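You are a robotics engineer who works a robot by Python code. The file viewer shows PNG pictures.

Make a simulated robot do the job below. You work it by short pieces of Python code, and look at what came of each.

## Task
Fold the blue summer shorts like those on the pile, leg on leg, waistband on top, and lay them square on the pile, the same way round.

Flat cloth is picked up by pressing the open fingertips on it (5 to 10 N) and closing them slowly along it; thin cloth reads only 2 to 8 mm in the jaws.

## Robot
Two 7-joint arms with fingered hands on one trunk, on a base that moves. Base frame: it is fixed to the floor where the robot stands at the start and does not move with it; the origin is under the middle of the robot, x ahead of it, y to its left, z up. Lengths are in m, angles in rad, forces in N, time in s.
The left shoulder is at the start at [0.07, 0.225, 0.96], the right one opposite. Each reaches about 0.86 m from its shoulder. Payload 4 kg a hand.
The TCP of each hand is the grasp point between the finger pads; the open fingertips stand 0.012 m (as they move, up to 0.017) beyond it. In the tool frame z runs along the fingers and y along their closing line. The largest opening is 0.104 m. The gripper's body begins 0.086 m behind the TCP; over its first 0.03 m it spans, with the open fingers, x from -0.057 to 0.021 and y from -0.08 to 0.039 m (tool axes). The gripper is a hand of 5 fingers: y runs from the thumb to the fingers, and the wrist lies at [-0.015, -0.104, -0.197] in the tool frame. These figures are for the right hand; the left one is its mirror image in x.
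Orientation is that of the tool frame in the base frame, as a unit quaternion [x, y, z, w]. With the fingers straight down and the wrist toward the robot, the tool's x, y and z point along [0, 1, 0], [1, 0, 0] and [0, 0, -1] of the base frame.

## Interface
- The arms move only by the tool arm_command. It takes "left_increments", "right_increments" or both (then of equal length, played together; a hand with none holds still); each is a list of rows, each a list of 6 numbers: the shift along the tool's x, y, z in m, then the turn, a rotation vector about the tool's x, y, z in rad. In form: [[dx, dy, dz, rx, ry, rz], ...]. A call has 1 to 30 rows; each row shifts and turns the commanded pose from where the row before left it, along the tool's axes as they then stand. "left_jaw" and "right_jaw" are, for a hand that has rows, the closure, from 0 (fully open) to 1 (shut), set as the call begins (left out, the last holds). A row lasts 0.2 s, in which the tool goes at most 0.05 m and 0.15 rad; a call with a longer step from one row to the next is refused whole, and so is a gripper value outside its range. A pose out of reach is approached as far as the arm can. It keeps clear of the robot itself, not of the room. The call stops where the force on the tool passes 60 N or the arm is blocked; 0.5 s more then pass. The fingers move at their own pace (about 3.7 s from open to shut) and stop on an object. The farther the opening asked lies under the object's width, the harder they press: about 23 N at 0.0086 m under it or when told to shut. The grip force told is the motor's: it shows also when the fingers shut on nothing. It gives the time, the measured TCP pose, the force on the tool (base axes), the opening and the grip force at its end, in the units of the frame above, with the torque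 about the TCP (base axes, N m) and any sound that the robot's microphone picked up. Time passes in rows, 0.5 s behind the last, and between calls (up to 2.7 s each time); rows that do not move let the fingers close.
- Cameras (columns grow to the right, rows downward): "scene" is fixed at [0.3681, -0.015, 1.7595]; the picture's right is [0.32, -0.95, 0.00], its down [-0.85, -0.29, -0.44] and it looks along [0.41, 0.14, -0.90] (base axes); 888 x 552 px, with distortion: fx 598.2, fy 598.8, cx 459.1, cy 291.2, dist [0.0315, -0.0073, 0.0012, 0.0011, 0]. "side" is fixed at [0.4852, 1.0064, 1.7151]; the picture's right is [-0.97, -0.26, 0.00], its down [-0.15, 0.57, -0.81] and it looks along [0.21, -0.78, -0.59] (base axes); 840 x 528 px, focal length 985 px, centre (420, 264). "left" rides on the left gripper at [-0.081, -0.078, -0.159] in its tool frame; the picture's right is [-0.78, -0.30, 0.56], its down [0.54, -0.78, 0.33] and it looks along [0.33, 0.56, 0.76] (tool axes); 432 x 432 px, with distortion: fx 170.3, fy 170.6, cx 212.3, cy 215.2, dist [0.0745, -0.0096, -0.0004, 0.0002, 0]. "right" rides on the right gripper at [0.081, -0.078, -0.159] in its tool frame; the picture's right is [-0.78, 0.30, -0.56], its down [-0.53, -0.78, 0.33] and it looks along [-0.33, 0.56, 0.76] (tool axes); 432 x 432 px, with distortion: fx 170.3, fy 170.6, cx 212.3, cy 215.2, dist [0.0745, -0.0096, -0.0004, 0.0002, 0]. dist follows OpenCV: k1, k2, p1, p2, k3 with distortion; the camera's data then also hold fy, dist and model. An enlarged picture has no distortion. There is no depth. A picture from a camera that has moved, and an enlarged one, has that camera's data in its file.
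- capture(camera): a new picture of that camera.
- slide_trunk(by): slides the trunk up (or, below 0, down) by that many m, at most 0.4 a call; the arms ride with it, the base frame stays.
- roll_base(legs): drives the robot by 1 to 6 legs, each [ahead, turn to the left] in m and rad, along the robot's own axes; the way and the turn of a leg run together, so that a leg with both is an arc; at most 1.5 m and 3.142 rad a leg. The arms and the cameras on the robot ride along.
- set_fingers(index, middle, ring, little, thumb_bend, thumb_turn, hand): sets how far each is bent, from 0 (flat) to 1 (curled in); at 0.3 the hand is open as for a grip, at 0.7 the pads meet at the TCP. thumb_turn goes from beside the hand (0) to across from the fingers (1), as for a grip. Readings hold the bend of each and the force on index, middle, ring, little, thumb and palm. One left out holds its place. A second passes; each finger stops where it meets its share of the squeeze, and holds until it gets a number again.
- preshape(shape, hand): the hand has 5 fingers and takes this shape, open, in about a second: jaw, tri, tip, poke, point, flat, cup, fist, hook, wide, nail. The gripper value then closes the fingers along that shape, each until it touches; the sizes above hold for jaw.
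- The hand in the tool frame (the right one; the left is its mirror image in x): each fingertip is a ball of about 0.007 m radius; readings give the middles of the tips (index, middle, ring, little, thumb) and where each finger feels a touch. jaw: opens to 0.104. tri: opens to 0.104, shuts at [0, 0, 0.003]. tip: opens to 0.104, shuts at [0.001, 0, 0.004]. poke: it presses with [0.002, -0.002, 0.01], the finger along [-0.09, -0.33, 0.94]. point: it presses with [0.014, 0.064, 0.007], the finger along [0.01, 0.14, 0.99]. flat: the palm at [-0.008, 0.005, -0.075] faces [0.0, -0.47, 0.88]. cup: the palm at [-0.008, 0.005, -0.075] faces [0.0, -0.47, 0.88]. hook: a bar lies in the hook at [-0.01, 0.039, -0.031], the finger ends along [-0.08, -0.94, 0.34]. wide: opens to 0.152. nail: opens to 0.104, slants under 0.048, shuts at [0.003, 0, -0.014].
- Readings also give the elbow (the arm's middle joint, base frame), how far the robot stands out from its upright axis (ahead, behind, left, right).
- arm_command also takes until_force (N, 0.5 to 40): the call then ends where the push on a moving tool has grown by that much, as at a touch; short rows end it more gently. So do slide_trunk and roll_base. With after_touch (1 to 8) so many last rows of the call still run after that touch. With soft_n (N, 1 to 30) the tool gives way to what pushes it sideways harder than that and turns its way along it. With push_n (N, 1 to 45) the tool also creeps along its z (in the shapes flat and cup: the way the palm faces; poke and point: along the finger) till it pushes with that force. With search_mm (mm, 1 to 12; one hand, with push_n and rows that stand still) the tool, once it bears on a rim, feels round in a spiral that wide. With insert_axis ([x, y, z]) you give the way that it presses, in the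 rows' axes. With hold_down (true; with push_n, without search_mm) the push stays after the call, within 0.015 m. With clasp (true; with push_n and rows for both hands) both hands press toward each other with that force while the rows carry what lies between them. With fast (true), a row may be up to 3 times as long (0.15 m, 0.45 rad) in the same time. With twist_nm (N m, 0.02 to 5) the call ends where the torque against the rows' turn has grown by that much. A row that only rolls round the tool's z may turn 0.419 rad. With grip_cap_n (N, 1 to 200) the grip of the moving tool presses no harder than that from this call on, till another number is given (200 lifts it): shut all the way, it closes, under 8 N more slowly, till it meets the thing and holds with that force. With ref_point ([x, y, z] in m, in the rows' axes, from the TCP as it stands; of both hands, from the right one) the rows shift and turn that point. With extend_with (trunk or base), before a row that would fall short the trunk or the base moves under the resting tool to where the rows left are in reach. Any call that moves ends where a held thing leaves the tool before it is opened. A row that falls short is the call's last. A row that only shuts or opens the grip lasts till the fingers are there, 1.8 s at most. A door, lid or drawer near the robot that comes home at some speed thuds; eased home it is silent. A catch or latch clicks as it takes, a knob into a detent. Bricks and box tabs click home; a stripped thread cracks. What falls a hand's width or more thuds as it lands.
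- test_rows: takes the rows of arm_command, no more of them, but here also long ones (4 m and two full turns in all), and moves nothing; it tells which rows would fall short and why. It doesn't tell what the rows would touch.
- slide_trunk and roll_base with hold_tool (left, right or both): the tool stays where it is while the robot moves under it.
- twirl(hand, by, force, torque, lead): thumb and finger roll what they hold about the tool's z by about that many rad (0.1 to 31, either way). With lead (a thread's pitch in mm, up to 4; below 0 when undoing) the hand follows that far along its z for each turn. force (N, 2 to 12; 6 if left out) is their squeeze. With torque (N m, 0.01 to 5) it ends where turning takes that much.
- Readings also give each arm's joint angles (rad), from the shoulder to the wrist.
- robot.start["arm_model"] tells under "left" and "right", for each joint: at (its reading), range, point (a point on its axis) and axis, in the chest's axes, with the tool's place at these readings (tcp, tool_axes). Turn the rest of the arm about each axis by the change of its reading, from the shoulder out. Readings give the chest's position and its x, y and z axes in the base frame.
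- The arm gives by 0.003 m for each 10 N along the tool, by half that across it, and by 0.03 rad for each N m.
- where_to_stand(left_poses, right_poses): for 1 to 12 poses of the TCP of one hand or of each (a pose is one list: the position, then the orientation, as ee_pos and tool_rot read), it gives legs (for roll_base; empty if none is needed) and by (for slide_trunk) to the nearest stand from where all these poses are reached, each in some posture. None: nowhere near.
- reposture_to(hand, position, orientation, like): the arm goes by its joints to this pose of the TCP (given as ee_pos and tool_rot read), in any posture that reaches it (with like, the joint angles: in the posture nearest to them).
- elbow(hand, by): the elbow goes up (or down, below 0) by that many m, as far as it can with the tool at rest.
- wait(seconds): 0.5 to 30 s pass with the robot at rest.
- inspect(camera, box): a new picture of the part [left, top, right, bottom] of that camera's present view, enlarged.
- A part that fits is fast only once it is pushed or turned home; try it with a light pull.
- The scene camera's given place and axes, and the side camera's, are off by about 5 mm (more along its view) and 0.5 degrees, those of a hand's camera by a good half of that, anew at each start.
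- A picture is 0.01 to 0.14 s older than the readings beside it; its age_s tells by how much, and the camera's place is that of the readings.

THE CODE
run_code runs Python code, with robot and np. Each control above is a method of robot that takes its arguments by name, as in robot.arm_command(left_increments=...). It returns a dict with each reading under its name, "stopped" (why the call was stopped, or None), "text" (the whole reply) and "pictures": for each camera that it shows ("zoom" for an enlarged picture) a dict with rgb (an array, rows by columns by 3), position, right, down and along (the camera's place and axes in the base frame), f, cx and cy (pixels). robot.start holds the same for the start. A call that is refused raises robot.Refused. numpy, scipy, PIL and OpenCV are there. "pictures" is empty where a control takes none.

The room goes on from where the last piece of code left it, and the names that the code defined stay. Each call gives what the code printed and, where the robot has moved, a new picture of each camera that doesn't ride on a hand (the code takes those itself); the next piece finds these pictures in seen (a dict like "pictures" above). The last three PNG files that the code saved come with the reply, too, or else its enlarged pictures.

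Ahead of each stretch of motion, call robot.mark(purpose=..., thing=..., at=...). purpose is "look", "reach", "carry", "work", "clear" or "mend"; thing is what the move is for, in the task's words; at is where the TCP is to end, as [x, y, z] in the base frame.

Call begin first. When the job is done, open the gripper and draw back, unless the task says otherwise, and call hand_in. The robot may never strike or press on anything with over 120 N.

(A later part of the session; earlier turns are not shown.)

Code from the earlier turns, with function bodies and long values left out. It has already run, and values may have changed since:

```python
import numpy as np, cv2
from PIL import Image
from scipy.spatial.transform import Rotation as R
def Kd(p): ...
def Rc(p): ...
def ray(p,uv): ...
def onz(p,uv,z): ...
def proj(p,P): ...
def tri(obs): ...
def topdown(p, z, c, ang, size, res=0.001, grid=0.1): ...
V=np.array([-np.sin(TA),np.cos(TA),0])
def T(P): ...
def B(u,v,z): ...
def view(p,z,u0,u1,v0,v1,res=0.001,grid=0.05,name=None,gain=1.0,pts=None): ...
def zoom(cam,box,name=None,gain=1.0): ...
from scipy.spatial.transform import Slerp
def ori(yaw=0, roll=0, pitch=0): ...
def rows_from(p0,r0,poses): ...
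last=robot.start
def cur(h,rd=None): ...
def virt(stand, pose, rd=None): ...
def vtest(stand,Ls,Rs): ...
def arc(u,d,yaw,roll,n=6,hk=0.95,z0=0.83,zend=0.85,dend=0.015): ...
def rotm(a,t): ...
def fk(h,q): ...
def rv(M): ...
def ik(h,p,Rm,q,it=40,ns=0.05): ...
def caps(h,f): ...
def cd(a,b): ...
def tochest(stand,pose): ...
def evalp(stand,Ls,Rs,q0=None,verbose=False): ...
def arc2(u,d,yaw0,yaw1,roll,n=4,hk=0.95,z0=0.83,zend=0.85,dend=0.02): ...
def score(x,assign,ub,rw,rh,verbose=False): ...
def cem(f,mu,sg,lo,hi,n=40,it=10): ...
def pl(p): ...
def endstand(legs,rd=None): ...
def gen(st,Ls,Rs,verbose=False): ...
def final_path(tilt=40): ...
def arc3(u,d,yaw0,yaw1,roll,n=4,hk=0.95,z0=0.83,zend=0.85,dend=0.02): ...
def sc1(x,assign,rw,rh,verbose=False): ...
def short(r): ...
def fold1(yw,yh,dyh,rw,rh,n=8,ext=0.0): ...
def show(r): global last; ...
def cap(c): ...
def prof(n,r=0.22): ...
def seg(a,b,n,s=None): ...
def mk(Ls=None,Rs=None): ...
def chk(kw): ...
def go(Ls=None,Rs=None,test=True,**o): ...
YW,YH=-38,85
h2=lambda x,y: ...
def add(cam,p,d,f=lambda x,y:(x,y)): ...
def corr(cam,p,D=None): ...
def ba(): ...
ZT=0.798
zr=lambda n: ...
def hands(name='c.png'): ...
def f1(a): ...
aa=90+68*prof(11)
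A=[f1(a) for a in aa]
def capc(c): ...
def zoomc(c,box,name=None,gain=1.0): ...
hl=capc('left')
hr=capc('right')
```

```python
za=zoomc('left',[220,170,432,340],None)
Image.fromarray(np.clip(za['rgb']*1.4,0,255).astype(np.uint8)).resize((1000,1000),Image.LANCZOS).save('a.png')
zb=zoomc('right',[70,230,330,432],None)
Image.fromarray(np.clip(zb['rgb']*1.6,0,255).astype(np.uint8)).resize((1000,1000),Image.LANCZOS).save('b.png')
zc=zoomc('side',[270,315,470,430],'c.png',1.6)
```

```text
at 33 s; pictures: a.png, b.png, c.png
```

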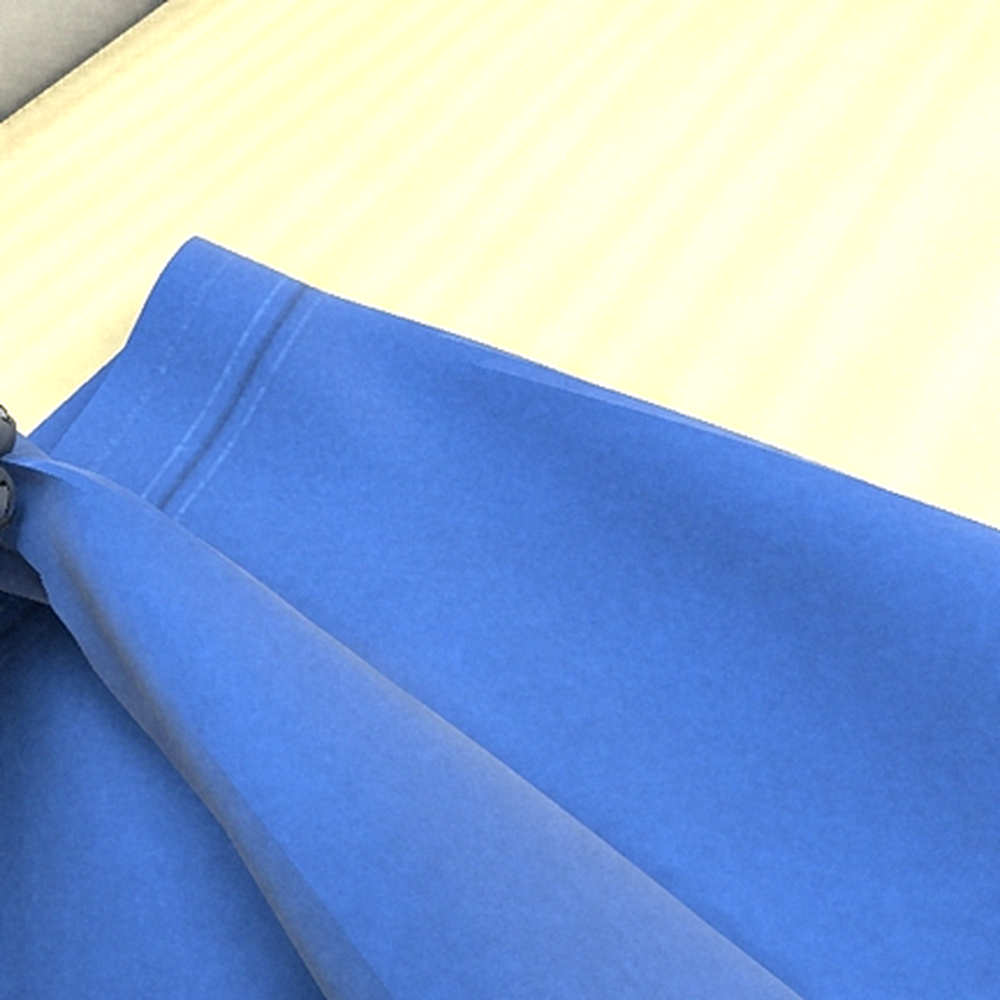

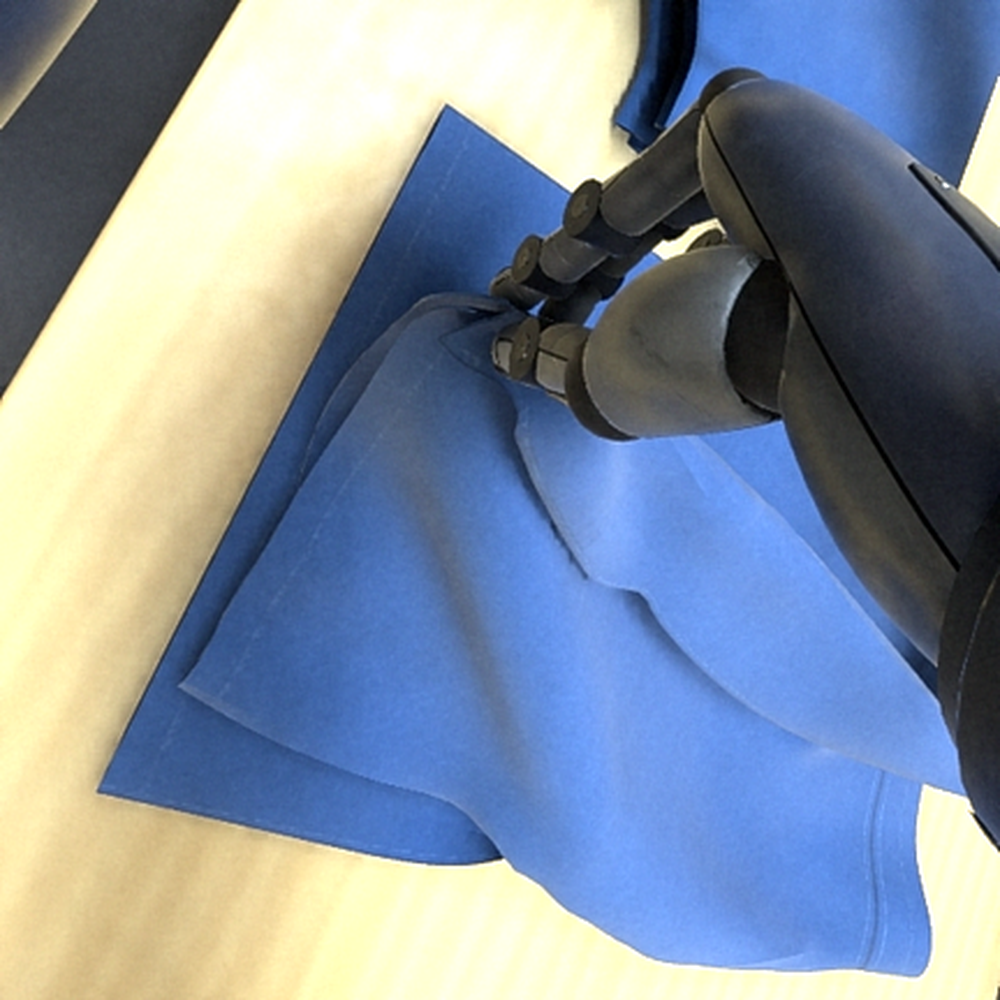

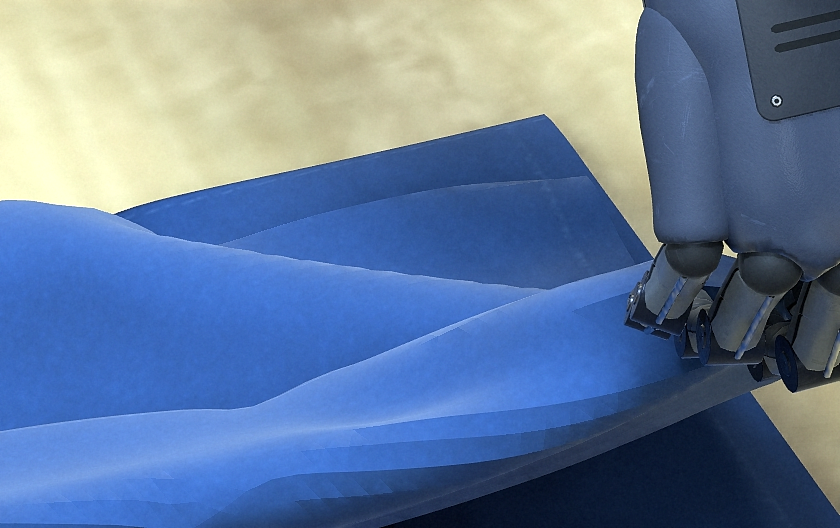

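```python
robot.mark(purpose='mend',thing='blue summer shorts: set the upper leg\'s inner hem corner on the lower one',at=B(0.619,-0.515,1.052).tolist())
Lt=(B(1.023,-0.52,0.945),ori(YW+3,-22));Rt=(B(0.619,-0.515,1.052),ori(YH,-16))
r=go(seg(cur('left'),Lt,11),seg(cur('right'),Rt,11))
hl=capc('left');hr=capc('right')
zb=zoomc('right',[90,170,290,370],None)
Image.fromarray(np.clip(zb['rgb']*1.6,0,255).astype(np.uint8)).resize((900,900),Image.LANCZOS).save('b.png')
zc=zoomc('side',[250,250,490,420],'c.png',1.6)
```

```text
left_increments 11 max step 0.015 0.017
right_increments 11 max step 0.028 0.011
every row is in reach
t 35.6 stopped None base [ 0.37  -0.336] -12.6 chest 1.1696
  left [ 1.0225 -0.5207  0.9456] F [-1.   0.6  0. ] open 0.0 grip 23.2 ff [0.0, 0.1, 0.0, 0.0, 0.0, 0.0] elb [ 0.8  -0.1   1.09]
  right [ 0.6186 -0.5154  1.0524] F [ 0.3 -0.3 -2.1] open 0.0 grip 22.9 ff [0.0, 0.1, 0.0, 0.0, 0.0, 0.1] elb [ 0.54 -0.86  1.23]
   ["left joints allow a turn about the tool's z of: [1.222, -1.92]", "right joints allow a turn about the tool's z of: [0.175, -3.316]"]
at 36 s; pictures: scene, side, b.png, c.png
```

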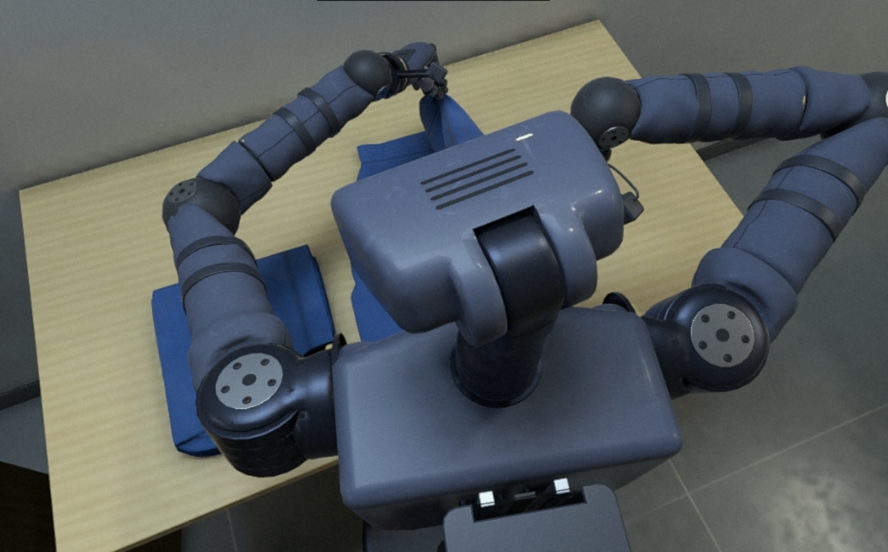

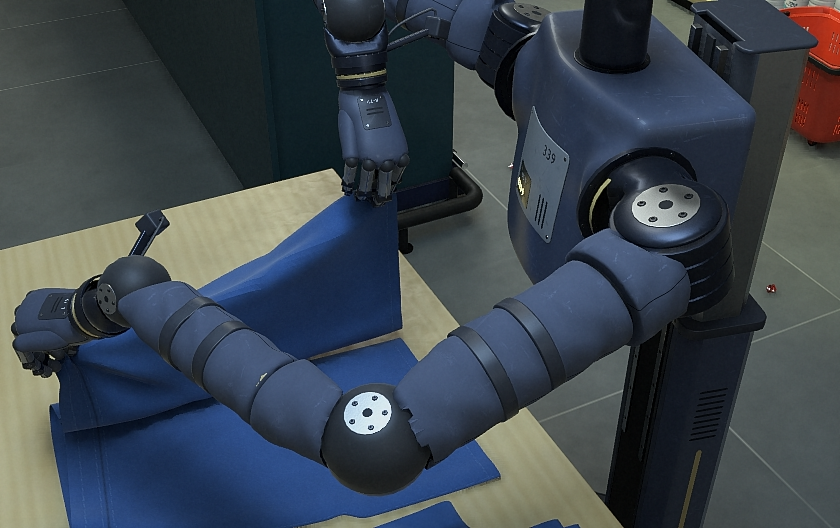

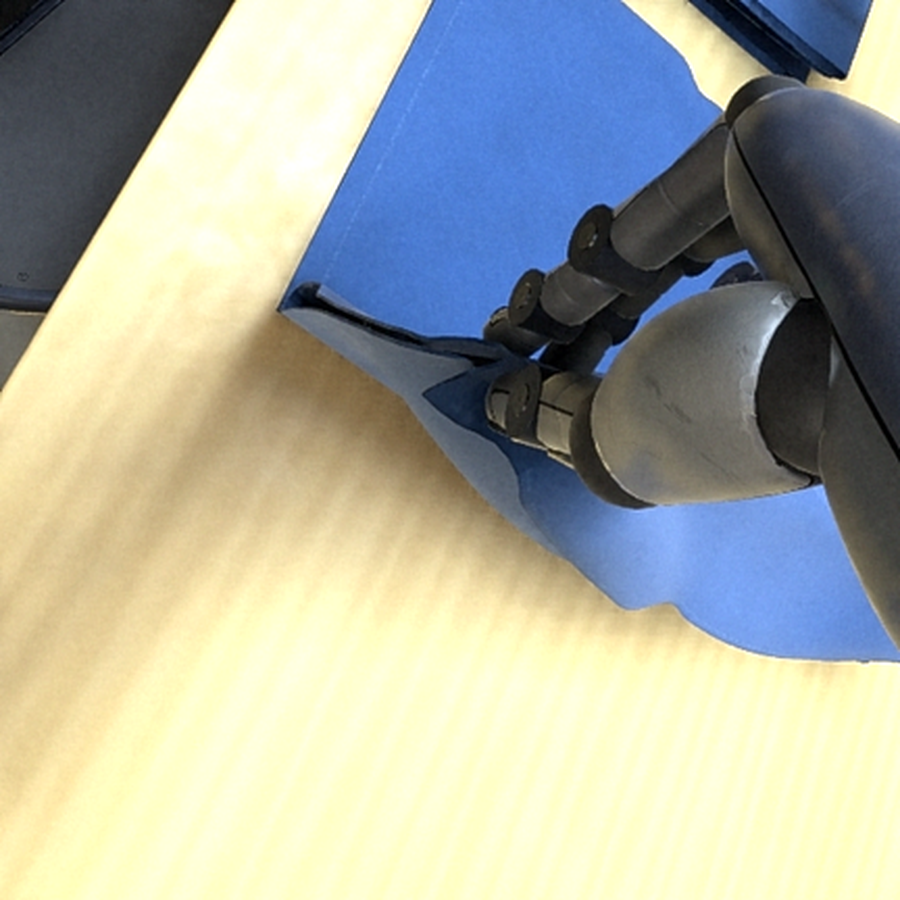

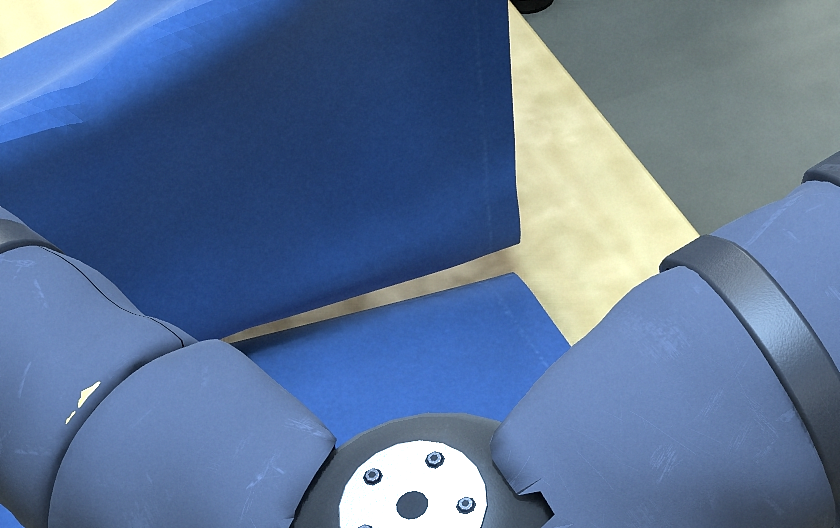

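```python
k=432/900
for uv in [(303,287),(290,305)]:
    X,e=tri([(zb,(uv[0]*k,uv[1]*k)),(zc,(520,243))]);print('upper',T(X).round(4),e)
X,e=tri([(zb,(278*k,311*k)),(zc,(513,273))]);print('lower',T(X).round(4),e)
sdn=corr('side',seen['side'])
print('lower outer hem',T(onz(sdn,(500,475),0.806)),'waist centre',T(onz(sdn,(52,404),0.803)))
```

```text
upper [ 0.5975 -0.4999  0.829 ] [0.0002, 0.0002]
upper [ 0.5955 -0.5089  0.8217] [0.0021, 0.0021]
lower [ 0.5959 -0.5132  0.8004] [0.001, 0.001]
lower outer hem [ 0.59418482 -0.22952822  0.806     ] waist centre [ 1.05706808 -0.58718085  0.803     ]
at 36 s; pictures: none, as the robot has not moved
```

```python
from scipy.interpolate import PchipInterpolator
def path(keys,n,t=None,s=None):
    # keys: list of (pos, rot); smooth path through them, timed by t (default: length)
    P=np.array([k[0] for k in keys])
    if t is None: t=np.r_[0,np.cumsum(np.linalg.norm(np.diff(P,axis=0),axis=1))]
    t=np.array(t,float)/t[-1];f=PchipInterpolator(t,P);sl=Slerp(t,R.concatenate([k[1] for k in keys]))
    s=np.clip(prof(n) if s is None else s,0,1)
    return [(f(x),sl(x)) for x in s]
robot.mark(purpose='work',thing='blue summer shorts: fold right leg onto left leg',at=B(0.619,-0.29,0.828).tolist())
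tk=[0,0.1,0.22,0.6,1]
Rk=[cur('right'),(B(0.618,-0.519,1.029),ori(YH,-16)),(B(0.618,-0.487,1.012),ori(YH,-18)),(B(0.618,-0.385,0.925),ori(YH,-23)),(B(0.618,-0.29,0.828),ori(YH,-28))]
Lk=[cur('left'),(B(1.024,-0.518,0.937),ori(YW+3,-23)),(B(1.025,-0.498,0.93),ori(YW+3,-25)),(B(1.027,-0.437,0.89),ori(YW+4,-32)),(B(1.03,-0.38,0.832),ori(YW+5,-38))]
r=go(path(Lk,18,tk),path(Rk,18,tk))
hl=capc('left');hr=capc('right')
view(hr,ZT+0.008,0.5,1.12,-0.65,0.12,0.0008,name='a.png',gain=1.3)
view(hl,ZT+0.012,0.7,1.15,-0.7,-0.2,0.0006,name='b.png',gain=1.3)
hands()
```

```text
left_increments 18 max step 0.014 0.022
right_increments 18 max step 0.025 0.019
every row is in reach
t 40.0 stopped None base [ 0.37  -0.336] -12.6 chest 1.169
  left [ 1.0296 -0.3793  0.8322] F [-1.9 -2.7  2.7] open 0.0 grip 23.1 ff [0.0, 0.0, 0.0, 0.1, 0.1, 0.1] elb [0.75 0.02 1.03]
  right [ 0.6188 -0.2905  0.8268] F [ 1.   0.2 -0.6] open 0.0 grip 22.7 ff [0.1, 0.0, 0.0, 0.1, 0.1, 0.1] elb [ 0.71 -0.59  1.09]
   ["left joints allow a turn about the tool's z of: [0.0, 0.0]", "right joints allow a turn about the tool's z of: [0.524, -1.396]"]
at 40 s; pictures: scene, side, a.png, b.png, c.png
```

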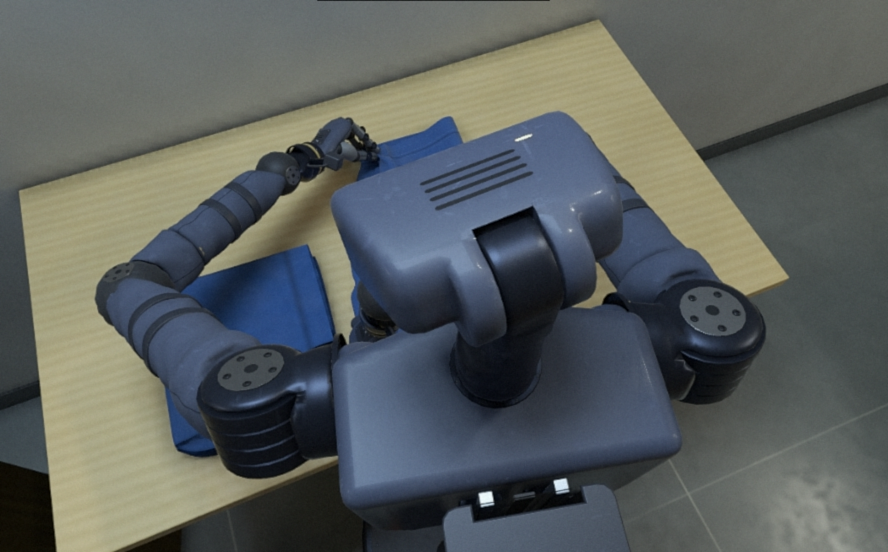

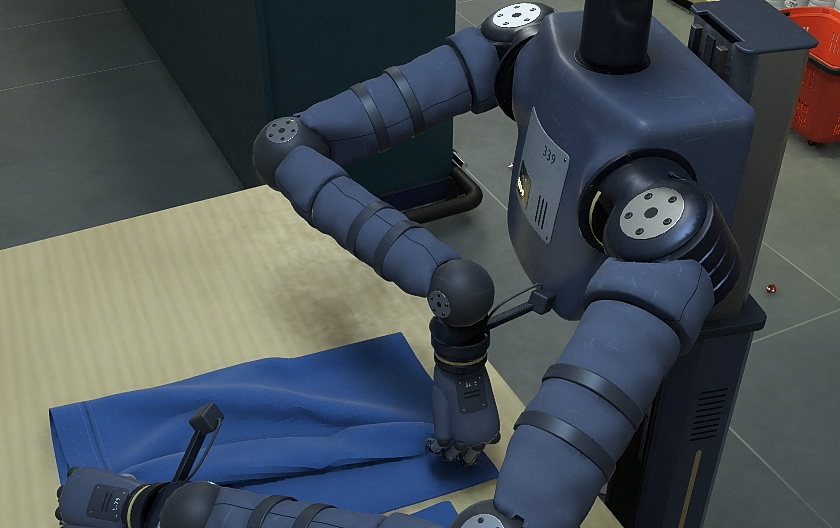

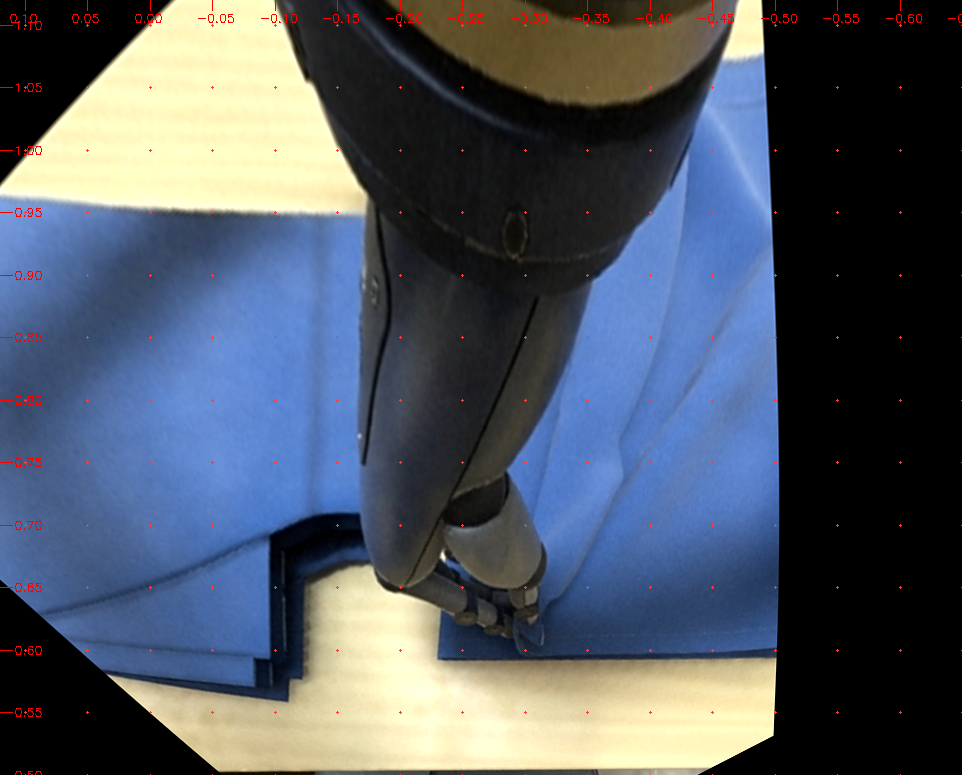

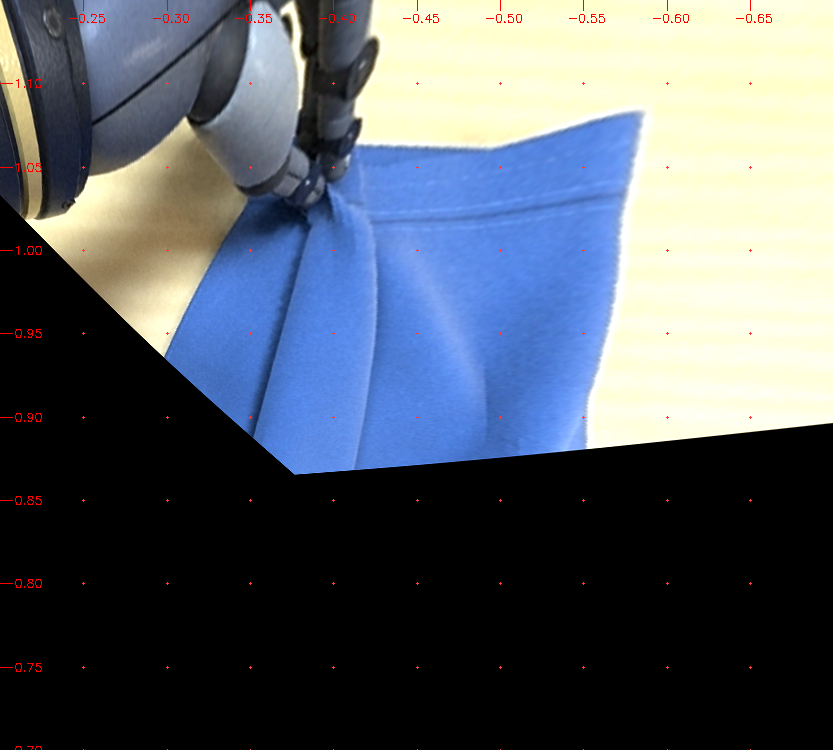

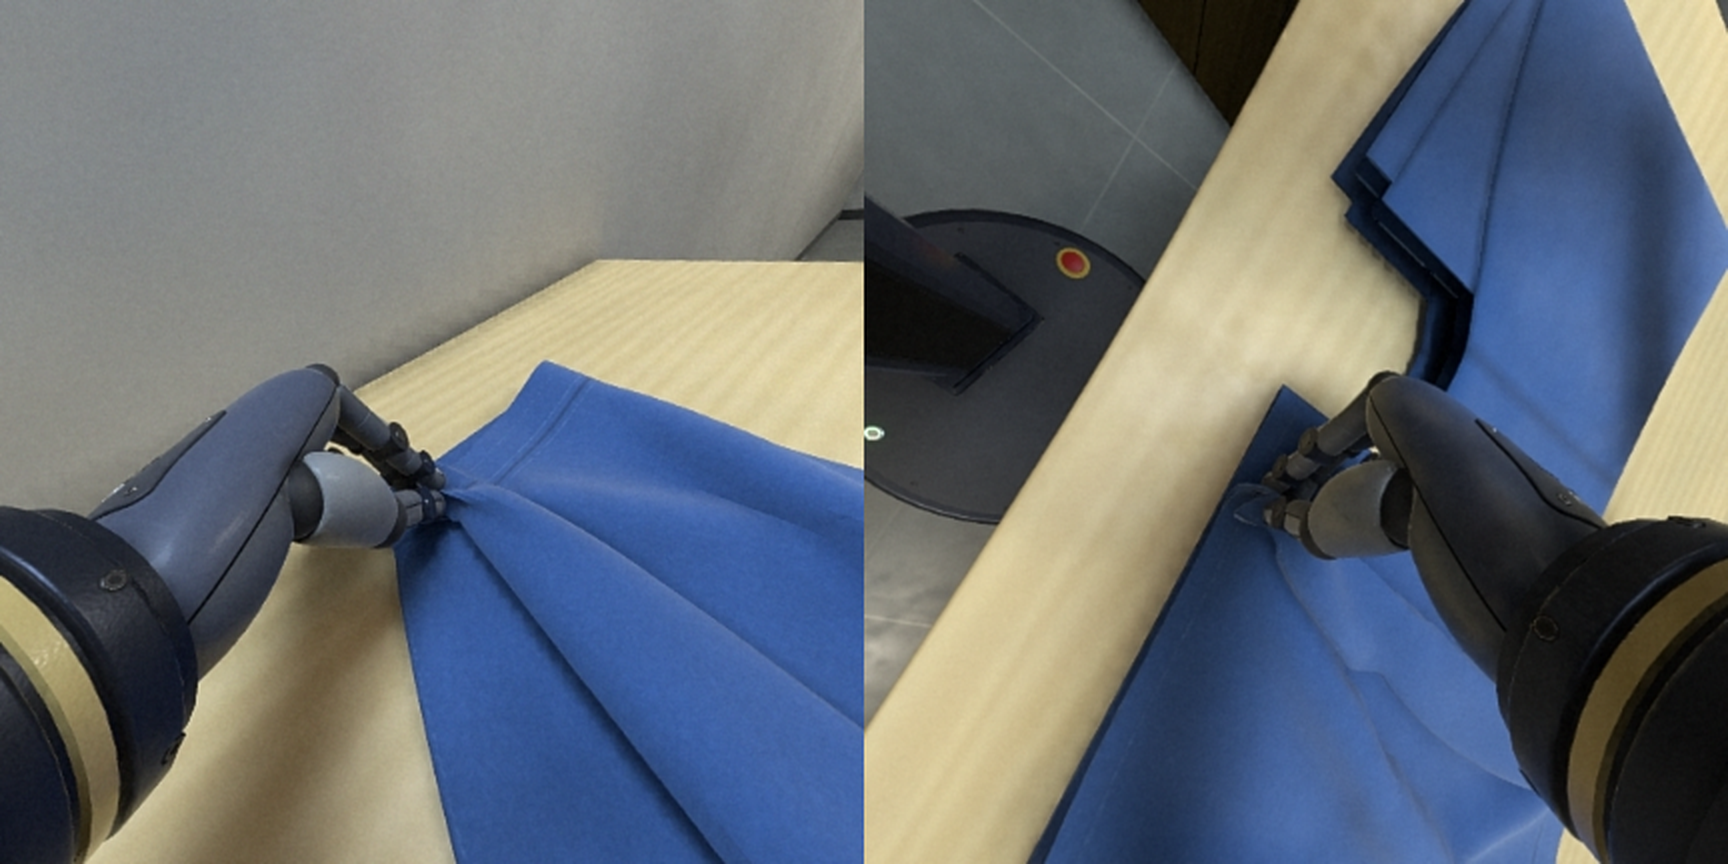

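```python
zc=zoomc('side',[30,310,480,528],'c.png',1.5)
zd=zoomc('side',[340,310,440,373],'b.png',1.5)
sdn=corr('side',seen['side']);scn=corr('scene',seen['scene'])
X,e=tri([(sdn,(50,408)),(hl,h2(546,361)),(scn,(450,116))]);print('nose top',T(X).round(4),e)
print('inner corner',T(onz(sdn,(402,333),0.81)).round(4))
```

```text
nose top [ 1.0598 -0.5491  0.8306] [0.0006, 0.0008, 0.0004]
inner corner [ 0.5927 -0.5108  0.81  ]
at 40 s; pictures: c.png, b.png
```

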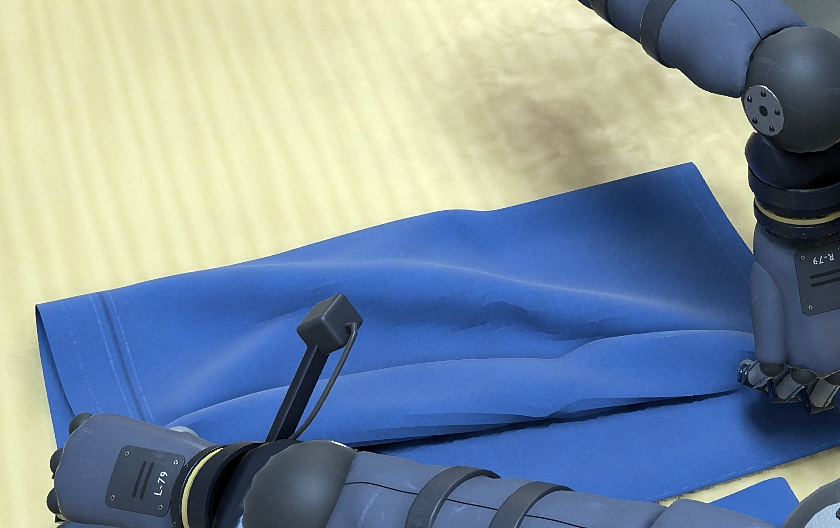

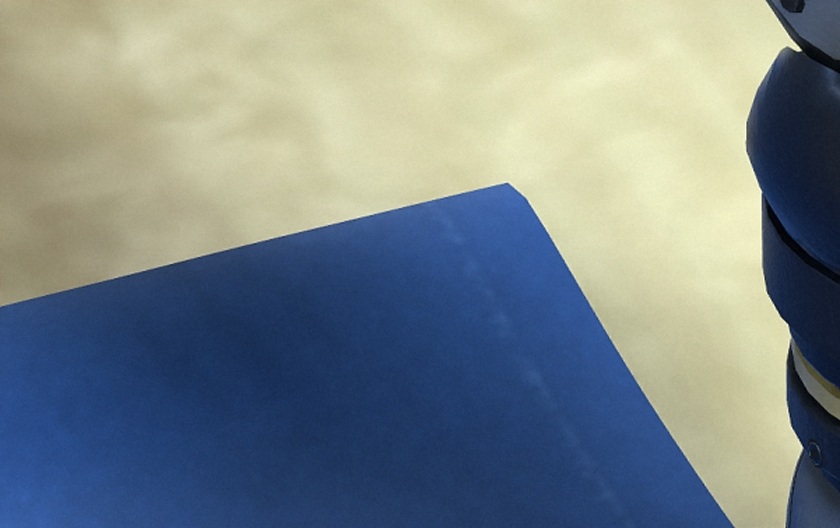

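```python
r=go(seg(cur('left'),(B(1.034,-0.358,0.830),ori(YW+5,-38)),4),seg(cur('right'),(B(0.617,-0.281,0.826),ori(YH,-30)),4))
robot.mark(purpose='clear',thing='blue summer shorts',at=B(0.617,-0.255,0.84).tolist())
s=np.r_[0.0,0.0,0.05,0.15,0.35,0.6,0.85,1.0]
r=go(seg(cur('left'),(B(1.04,-0.335,0.848),ori(YW+5,-33)),8,s),seg(cur('right'),(B(0.617,-0.255,0.838),ori(YH,-25)),8,s),left_jaw=0.6,right_jaw=0.6)
hl,hr=hands()
```

```text
left_increments 4 max step 0.007 0.002
right_increments 4 max step 0.003 0.01
every row is in reach
t 41.2 stopped None base [ 0.37  -0.336] -12.6 chest 1.1688
  left [ 1.0329 -0.3581  0.8301] F [-1.8 -4.2  2. ] open 0.0 grip 23.1 ff [0.1, 0.0, 0.1, 0.0, 0.1, 0.0] elb [0.74 0.03 1.02]
  right [ 0.6171 -0.281   0.8257] F [-0.1 -0.2 -1.7] open 0.0 grip 23.2 ff [0.0, 0.1, 0.1, 0.1, 0.0, 0.1] elb [ 0.7  -0.58  1.05]
   ["left joints allow a turn about the tool's z of: [0.0, 0.0]", "right joints allow a turn about the tool's z of: [0.349, -1.222]"]
left_increments 8 max step 0.008 0.023
right_increments 8 max step 0.007 0.022
every row is in reach
t 44.1 stopped None base [ 0.37  -0.336] -12.6 chest 1.169
  left [ 1.0411 -0.3347  0.8485] F [-2.2 -1.6 -0.4] open 0.042 grip 0.0 ff [0.1, 0.1, 0.0, 0.0, 0.1, 0.1] elb [0.74 0.04 1.05]
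  right [ 0.6168 -0.2542  0.8387] F [-0.6 -0.  -1.5] open 0.0416 grip 0.1 ff [0.0, 0.0, 0.0, 0.0, 0.0, 0.0] elb [ 0.68 -0.57  1.02]
   ["left joints allow a turn about the tool's z of: [0.0, 0.0]", "right joints allow a turn about the tool's z of: [0.349, -1.047]"]
at 44 s; pictures: scene, side, c.png
```

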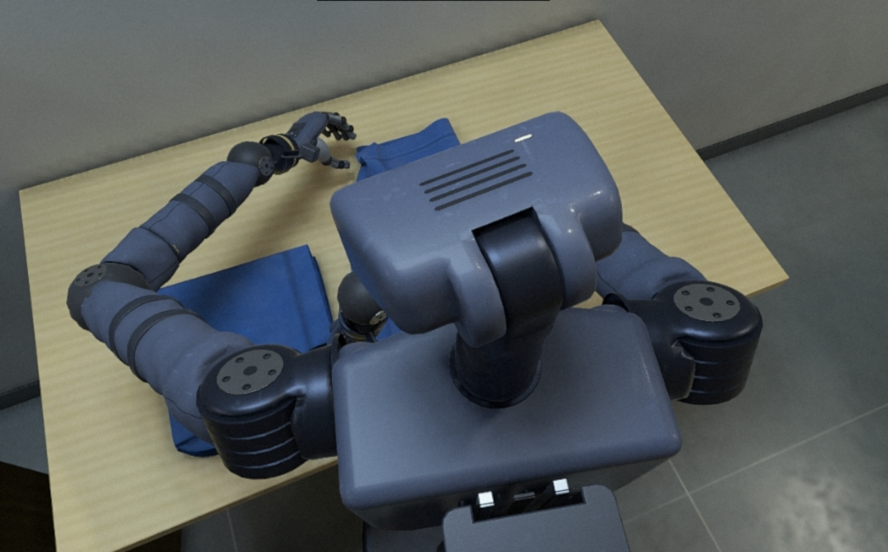

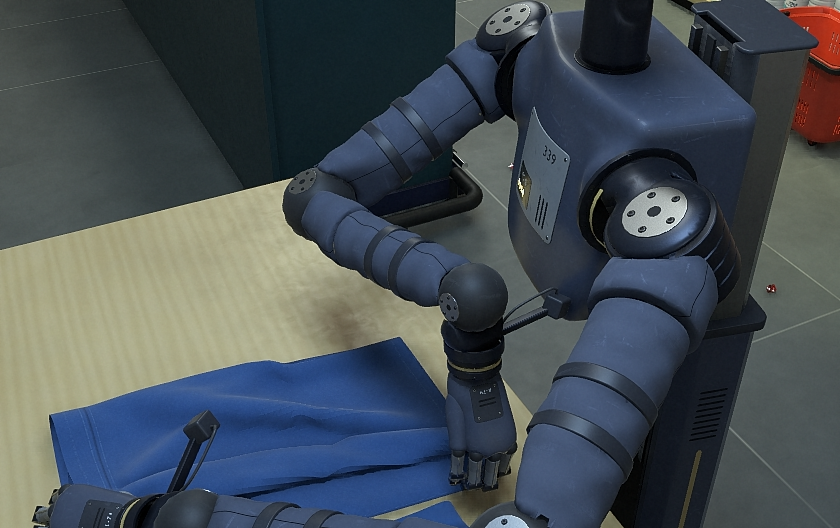

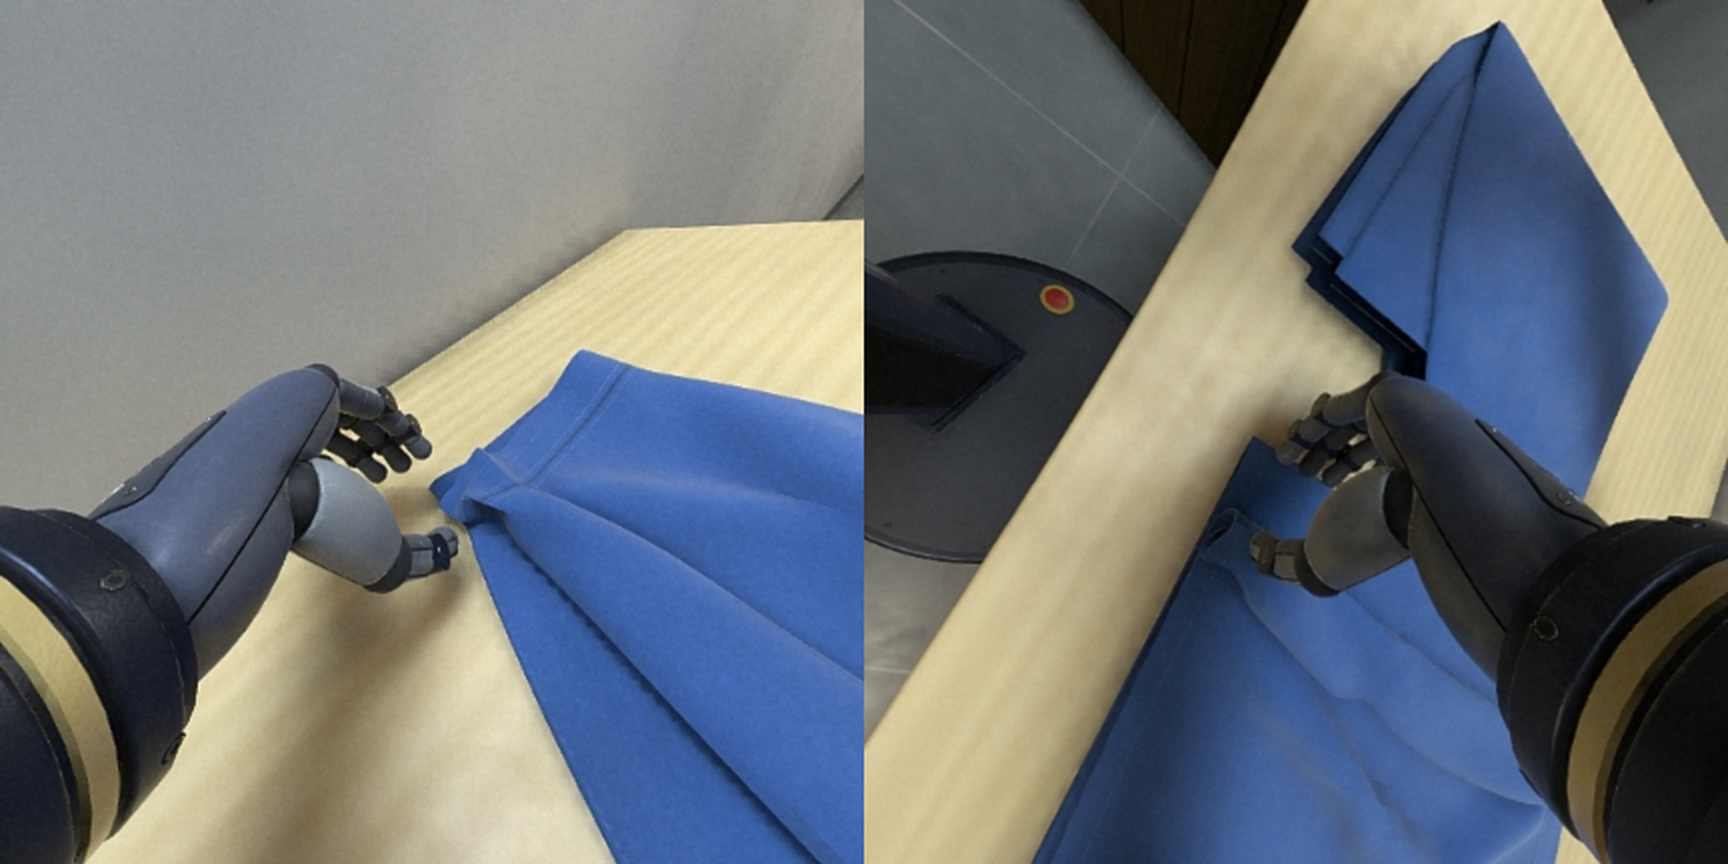

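```python
hl=capc('left');hr=capc('right')
a=zoomc('left',[200,190,300,290]);b=zoomc('right',[140,210,280,350])
Image.fromarray(np.clip(np.hstack([a['rgb']*1.5,b['rgb']*2.2]),0,255).astype(np.uint8)).resize((1728,864),Image.LANCZOS).save('a.png')
v1=view(hl,ZT+0.012,0.55,1.12,-0.6,-0.18,0.0007,gain=1.4);v2=view(hr,ZT+0.012,0.55,1.12,-0.6,-0.18,0.0007,gain=1.7)
Image.fromarray(np.hstack([v1,v2])).save('b.png')
zc=zoomc('side',[170,340,520,528],'c.png',1.6)
```

```text
at 44 s; pictures: a.png, b.png, c.png
```

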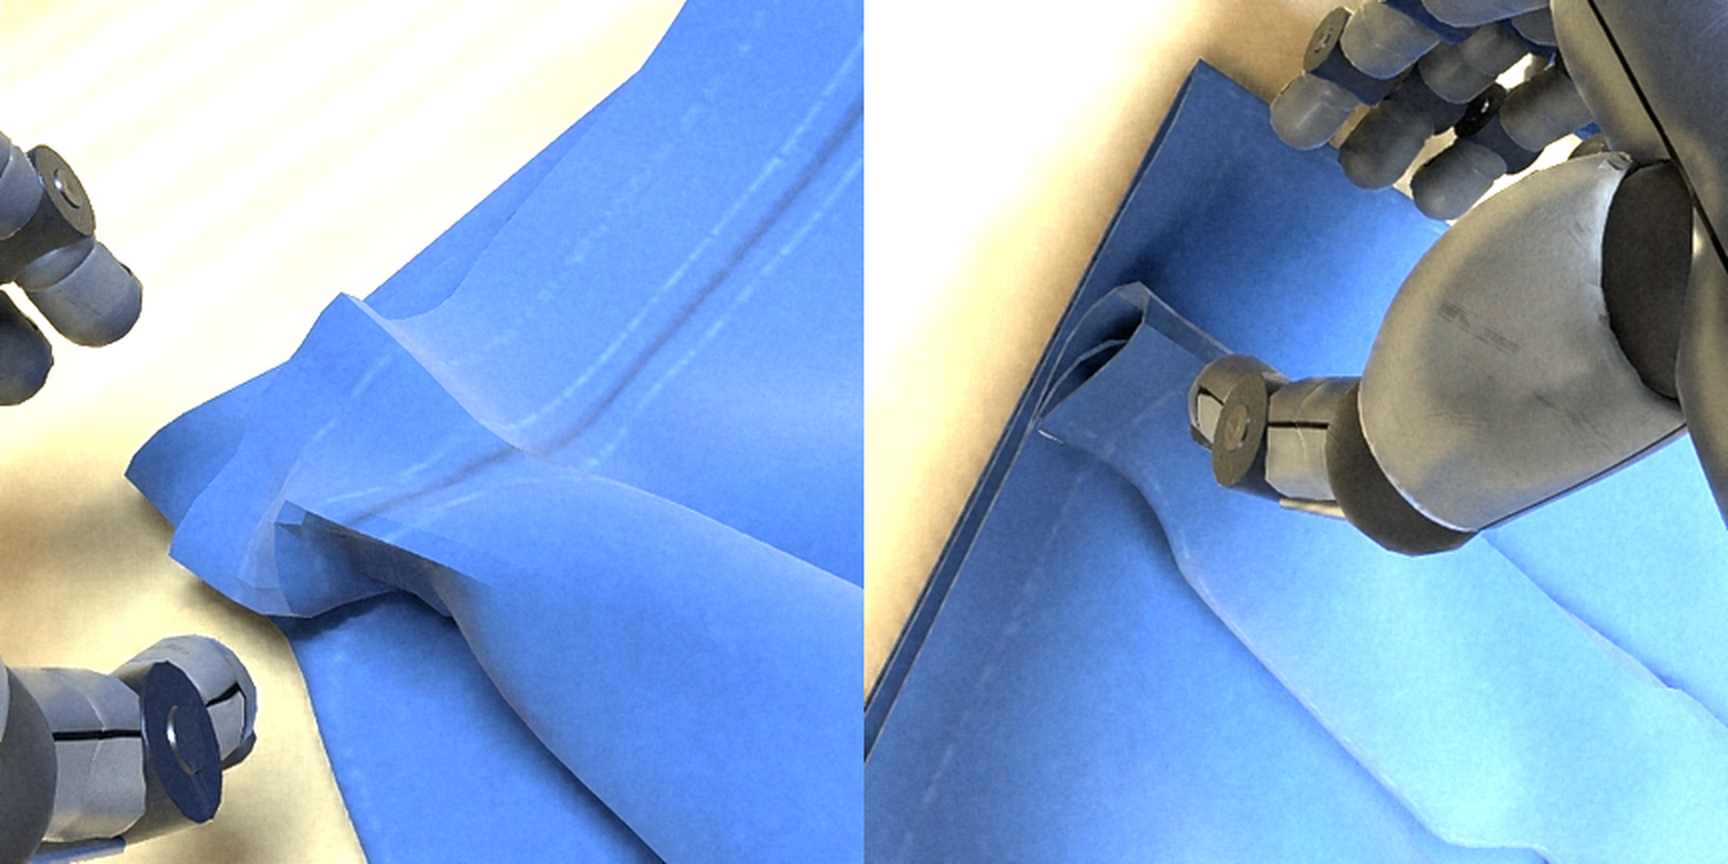

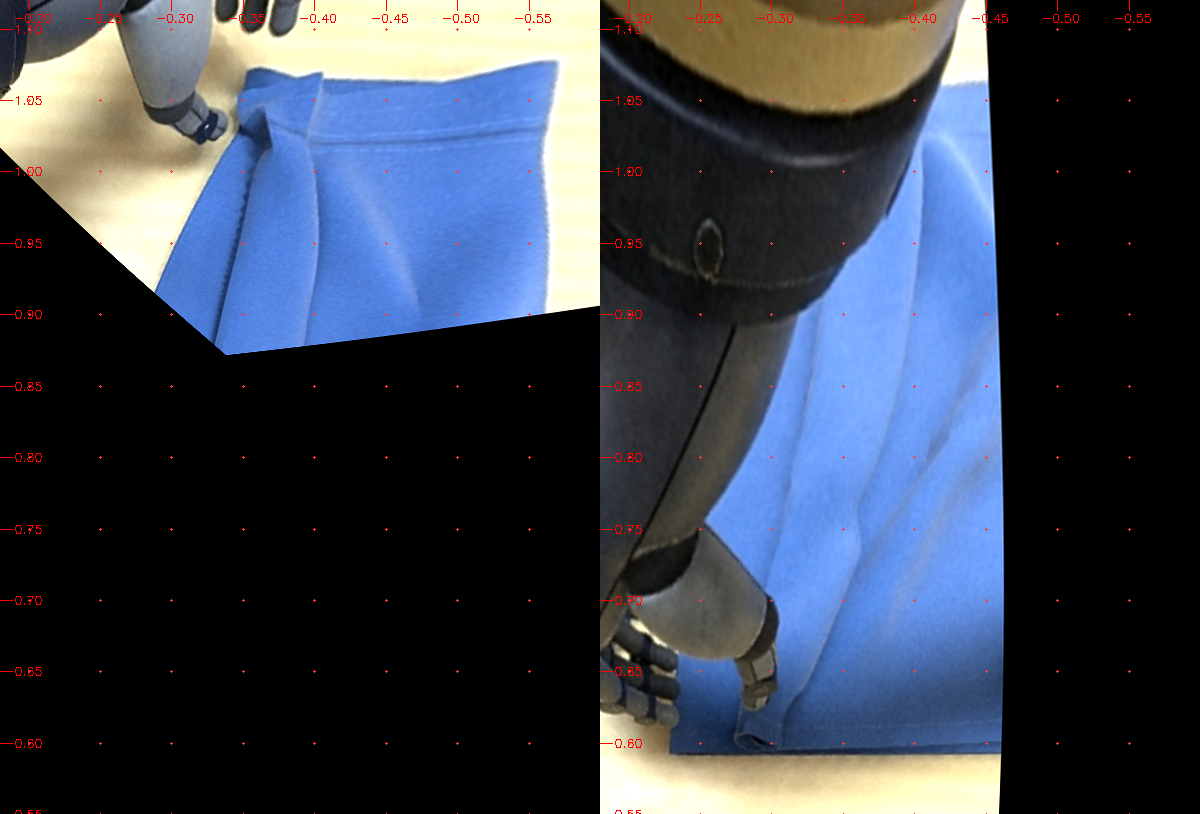

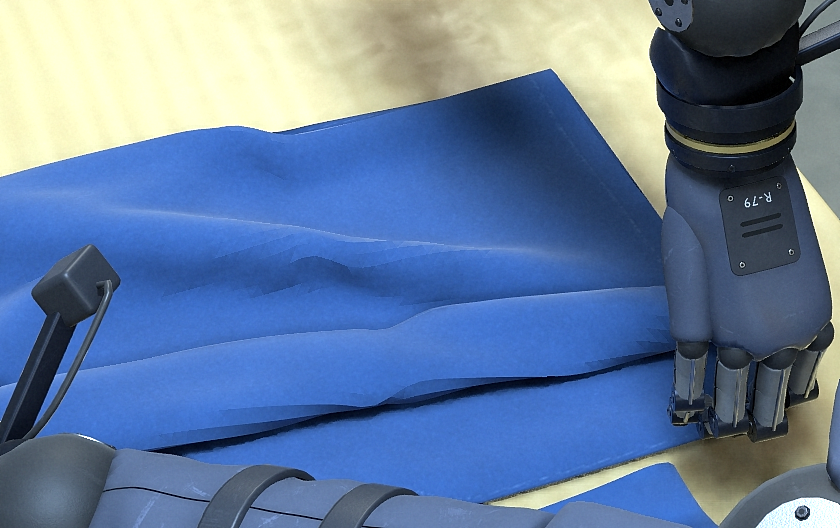

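```python
zb=zoomc('right',[160,280,360,432],None)
Image.fromarray(np.clip(zb['rgb']*1.9,0,255).astype(np.uint8)).resize((864,864),Image.LANCZOS).save('a.png')
for a,b in [((1337,697),(432,308)),((1368,701),(388,330))]:
    X,e=tri([(hr,h2(*a)),(zc,b)]);print(T(X).round(4),e)
# flap edge: intersect side-camera rays with the right camera's edge curve
edgeR=[(1241,585),(1251,614),(1290,655),(1337,697),(1368,701),(1400,735),(1450,773),(1500,795),(1540,803)]
for b in [(620,288),(520,297),(432,308),(300,334),(200,342),(100,362),(10,383)]:
    best=None
    for p,q in zip(edgeR[:-1],edgeR[1:]):
        for s in np.linspace(0,1,20):
            X,e=tri([(hr,h2(p[0]+(q[0]-p[0])*s,p[1]+(q[1]-p[1])*s)),(zc,b)])
            if best is None or e[0]<best[1]: best=(X,e[0])
    print(b,T(best[0]).round(3),best[1])
```

```text
[ 0.734  -0.3602  0.8125] [0.0007, 0.0007]
[ 0.7604 -0.3559  0.8138] [0.0016, 0.0016]
(620, 288) [ 0.642 -0.326  0.817] 0.0002
(520, 297) [ 0.69  -0.346  0.814] 0.0002
(432, 308) [ 0.733 -0.361  0.811] 0.0001
(300, 334) [ 0.801 -0.373  0.811] 0.0
(200, 342) [ 0.85  -0.385  0.816] 0.0001
(100, 362) [ 0.899 -0.394  0.817] 0.0
(10, 383) [ 0.944 -0.393  0.824] 0.0
at 44 s; pictures: a.png
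```

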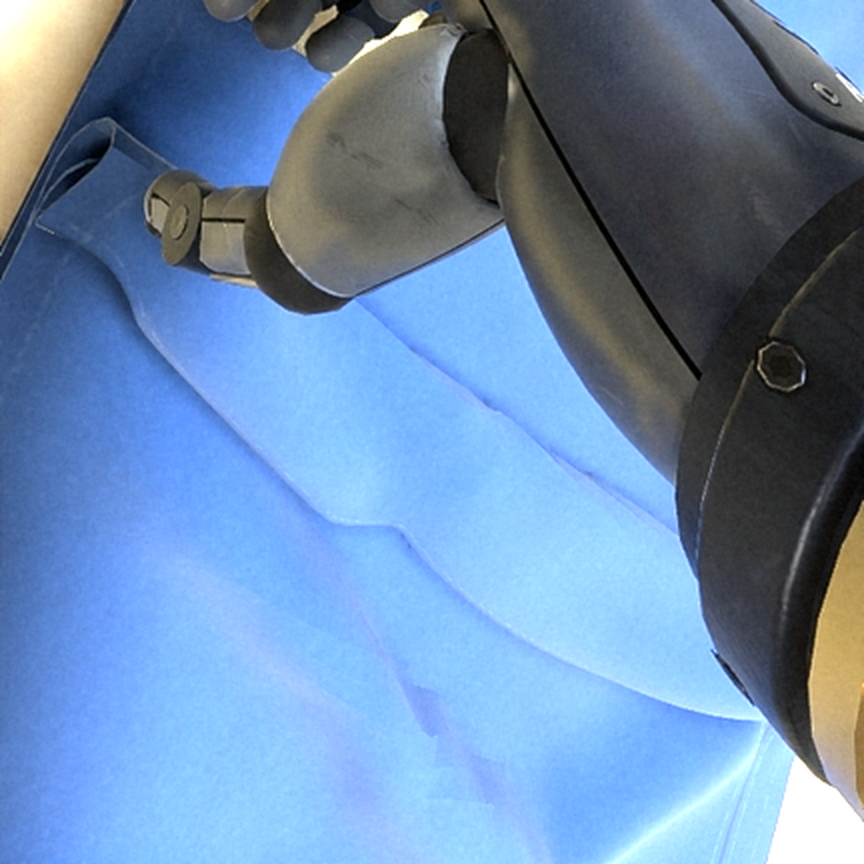

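```python
robot.mark(purpose='mend',thing='blue summer shorts: turn out the folded-back side edge',at=B(0.82,-0.39,0.82).tolist())
Rk=[cur('right'),(B(0.635,-0.29,0.875),ori(YH,-18)),(B(0.80,-0.52,0.86),ori(82,0))]
r=go(None,path(Rk,12))
r=show(robot.preshape(shape='flat',hand='right'))
def tips(h):
    p,q=cur(h);return np.array([T(p+q.apply(t)) for t in last[h+'_fingertips']])
print(np.round(last['right_fingertips'],4));print(tips('right').round(4))
```

```text
right_increments 12 max step 0.039 0.063
every row is in reach
t 46.9 stopped None base [ 0.37  -0.336] -12.6 chest 1.169
  left [ 1.0412 -0.3349  0.8481] F [-2.2 -1.4 -0.2] open 0.042 grip 0.1 ff [0.0, 0.1, 0.0, 0.0, 0.0, 0.1] elb [0.74 0.04 1.05]
  right [ 0.8006 -0.5199  0.8582] F [-0.5  1.1 -0.7] open 0.0416 grip 0.0 ff [0.0, 0.0, 0.0, 0.0, 0.1, 0.0] elb [ 0.56 -0.82  1.04]
   ["right joints allow a turn about the tool's z of: [2.094, -2.618]"]
t 47.8 stopped None base [ 0.37  -0.336] -12.6 chest 1.169
  left [ 1.0411 -0.335   0.8481] F [-2.2 -1.5 -0.4] open 0.042 grip 0.1 ff [0.0, 0.0, 0.1, 0.1, 0.0, 0.1] elb [0.74 0.04 1.05]
  right [ 0.8004 -0.5194  0.8584] F [-0.4  1.1 -0.6] open 0.096 grip 0.0 ff [0.1, 0.0, 0.0, 0.0, 0.0, 0.0] elb [ 0.56 -0.82  1.04]
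[[ 0.0112  0.0937 -0.0217]
 [-0.0111  0.0999 -0.0131]
 [-0.0318  0.0902 -0.0157]
 [-0.0537  0.0715 -0.0333]
 [ 0.0465  0.0538 -0.0469]]
[[ 0.8017 -0.4252  0.8807]
 [ 0.8247 -0.4219  0.8721]
 [ 0.8439 -0.4343  0.8747]
 [ 0.8631 -0.4559  0.8921]
 [ 0.7614 -0.4602  0.9056]]
at 48 s; pictures: scene, side
```

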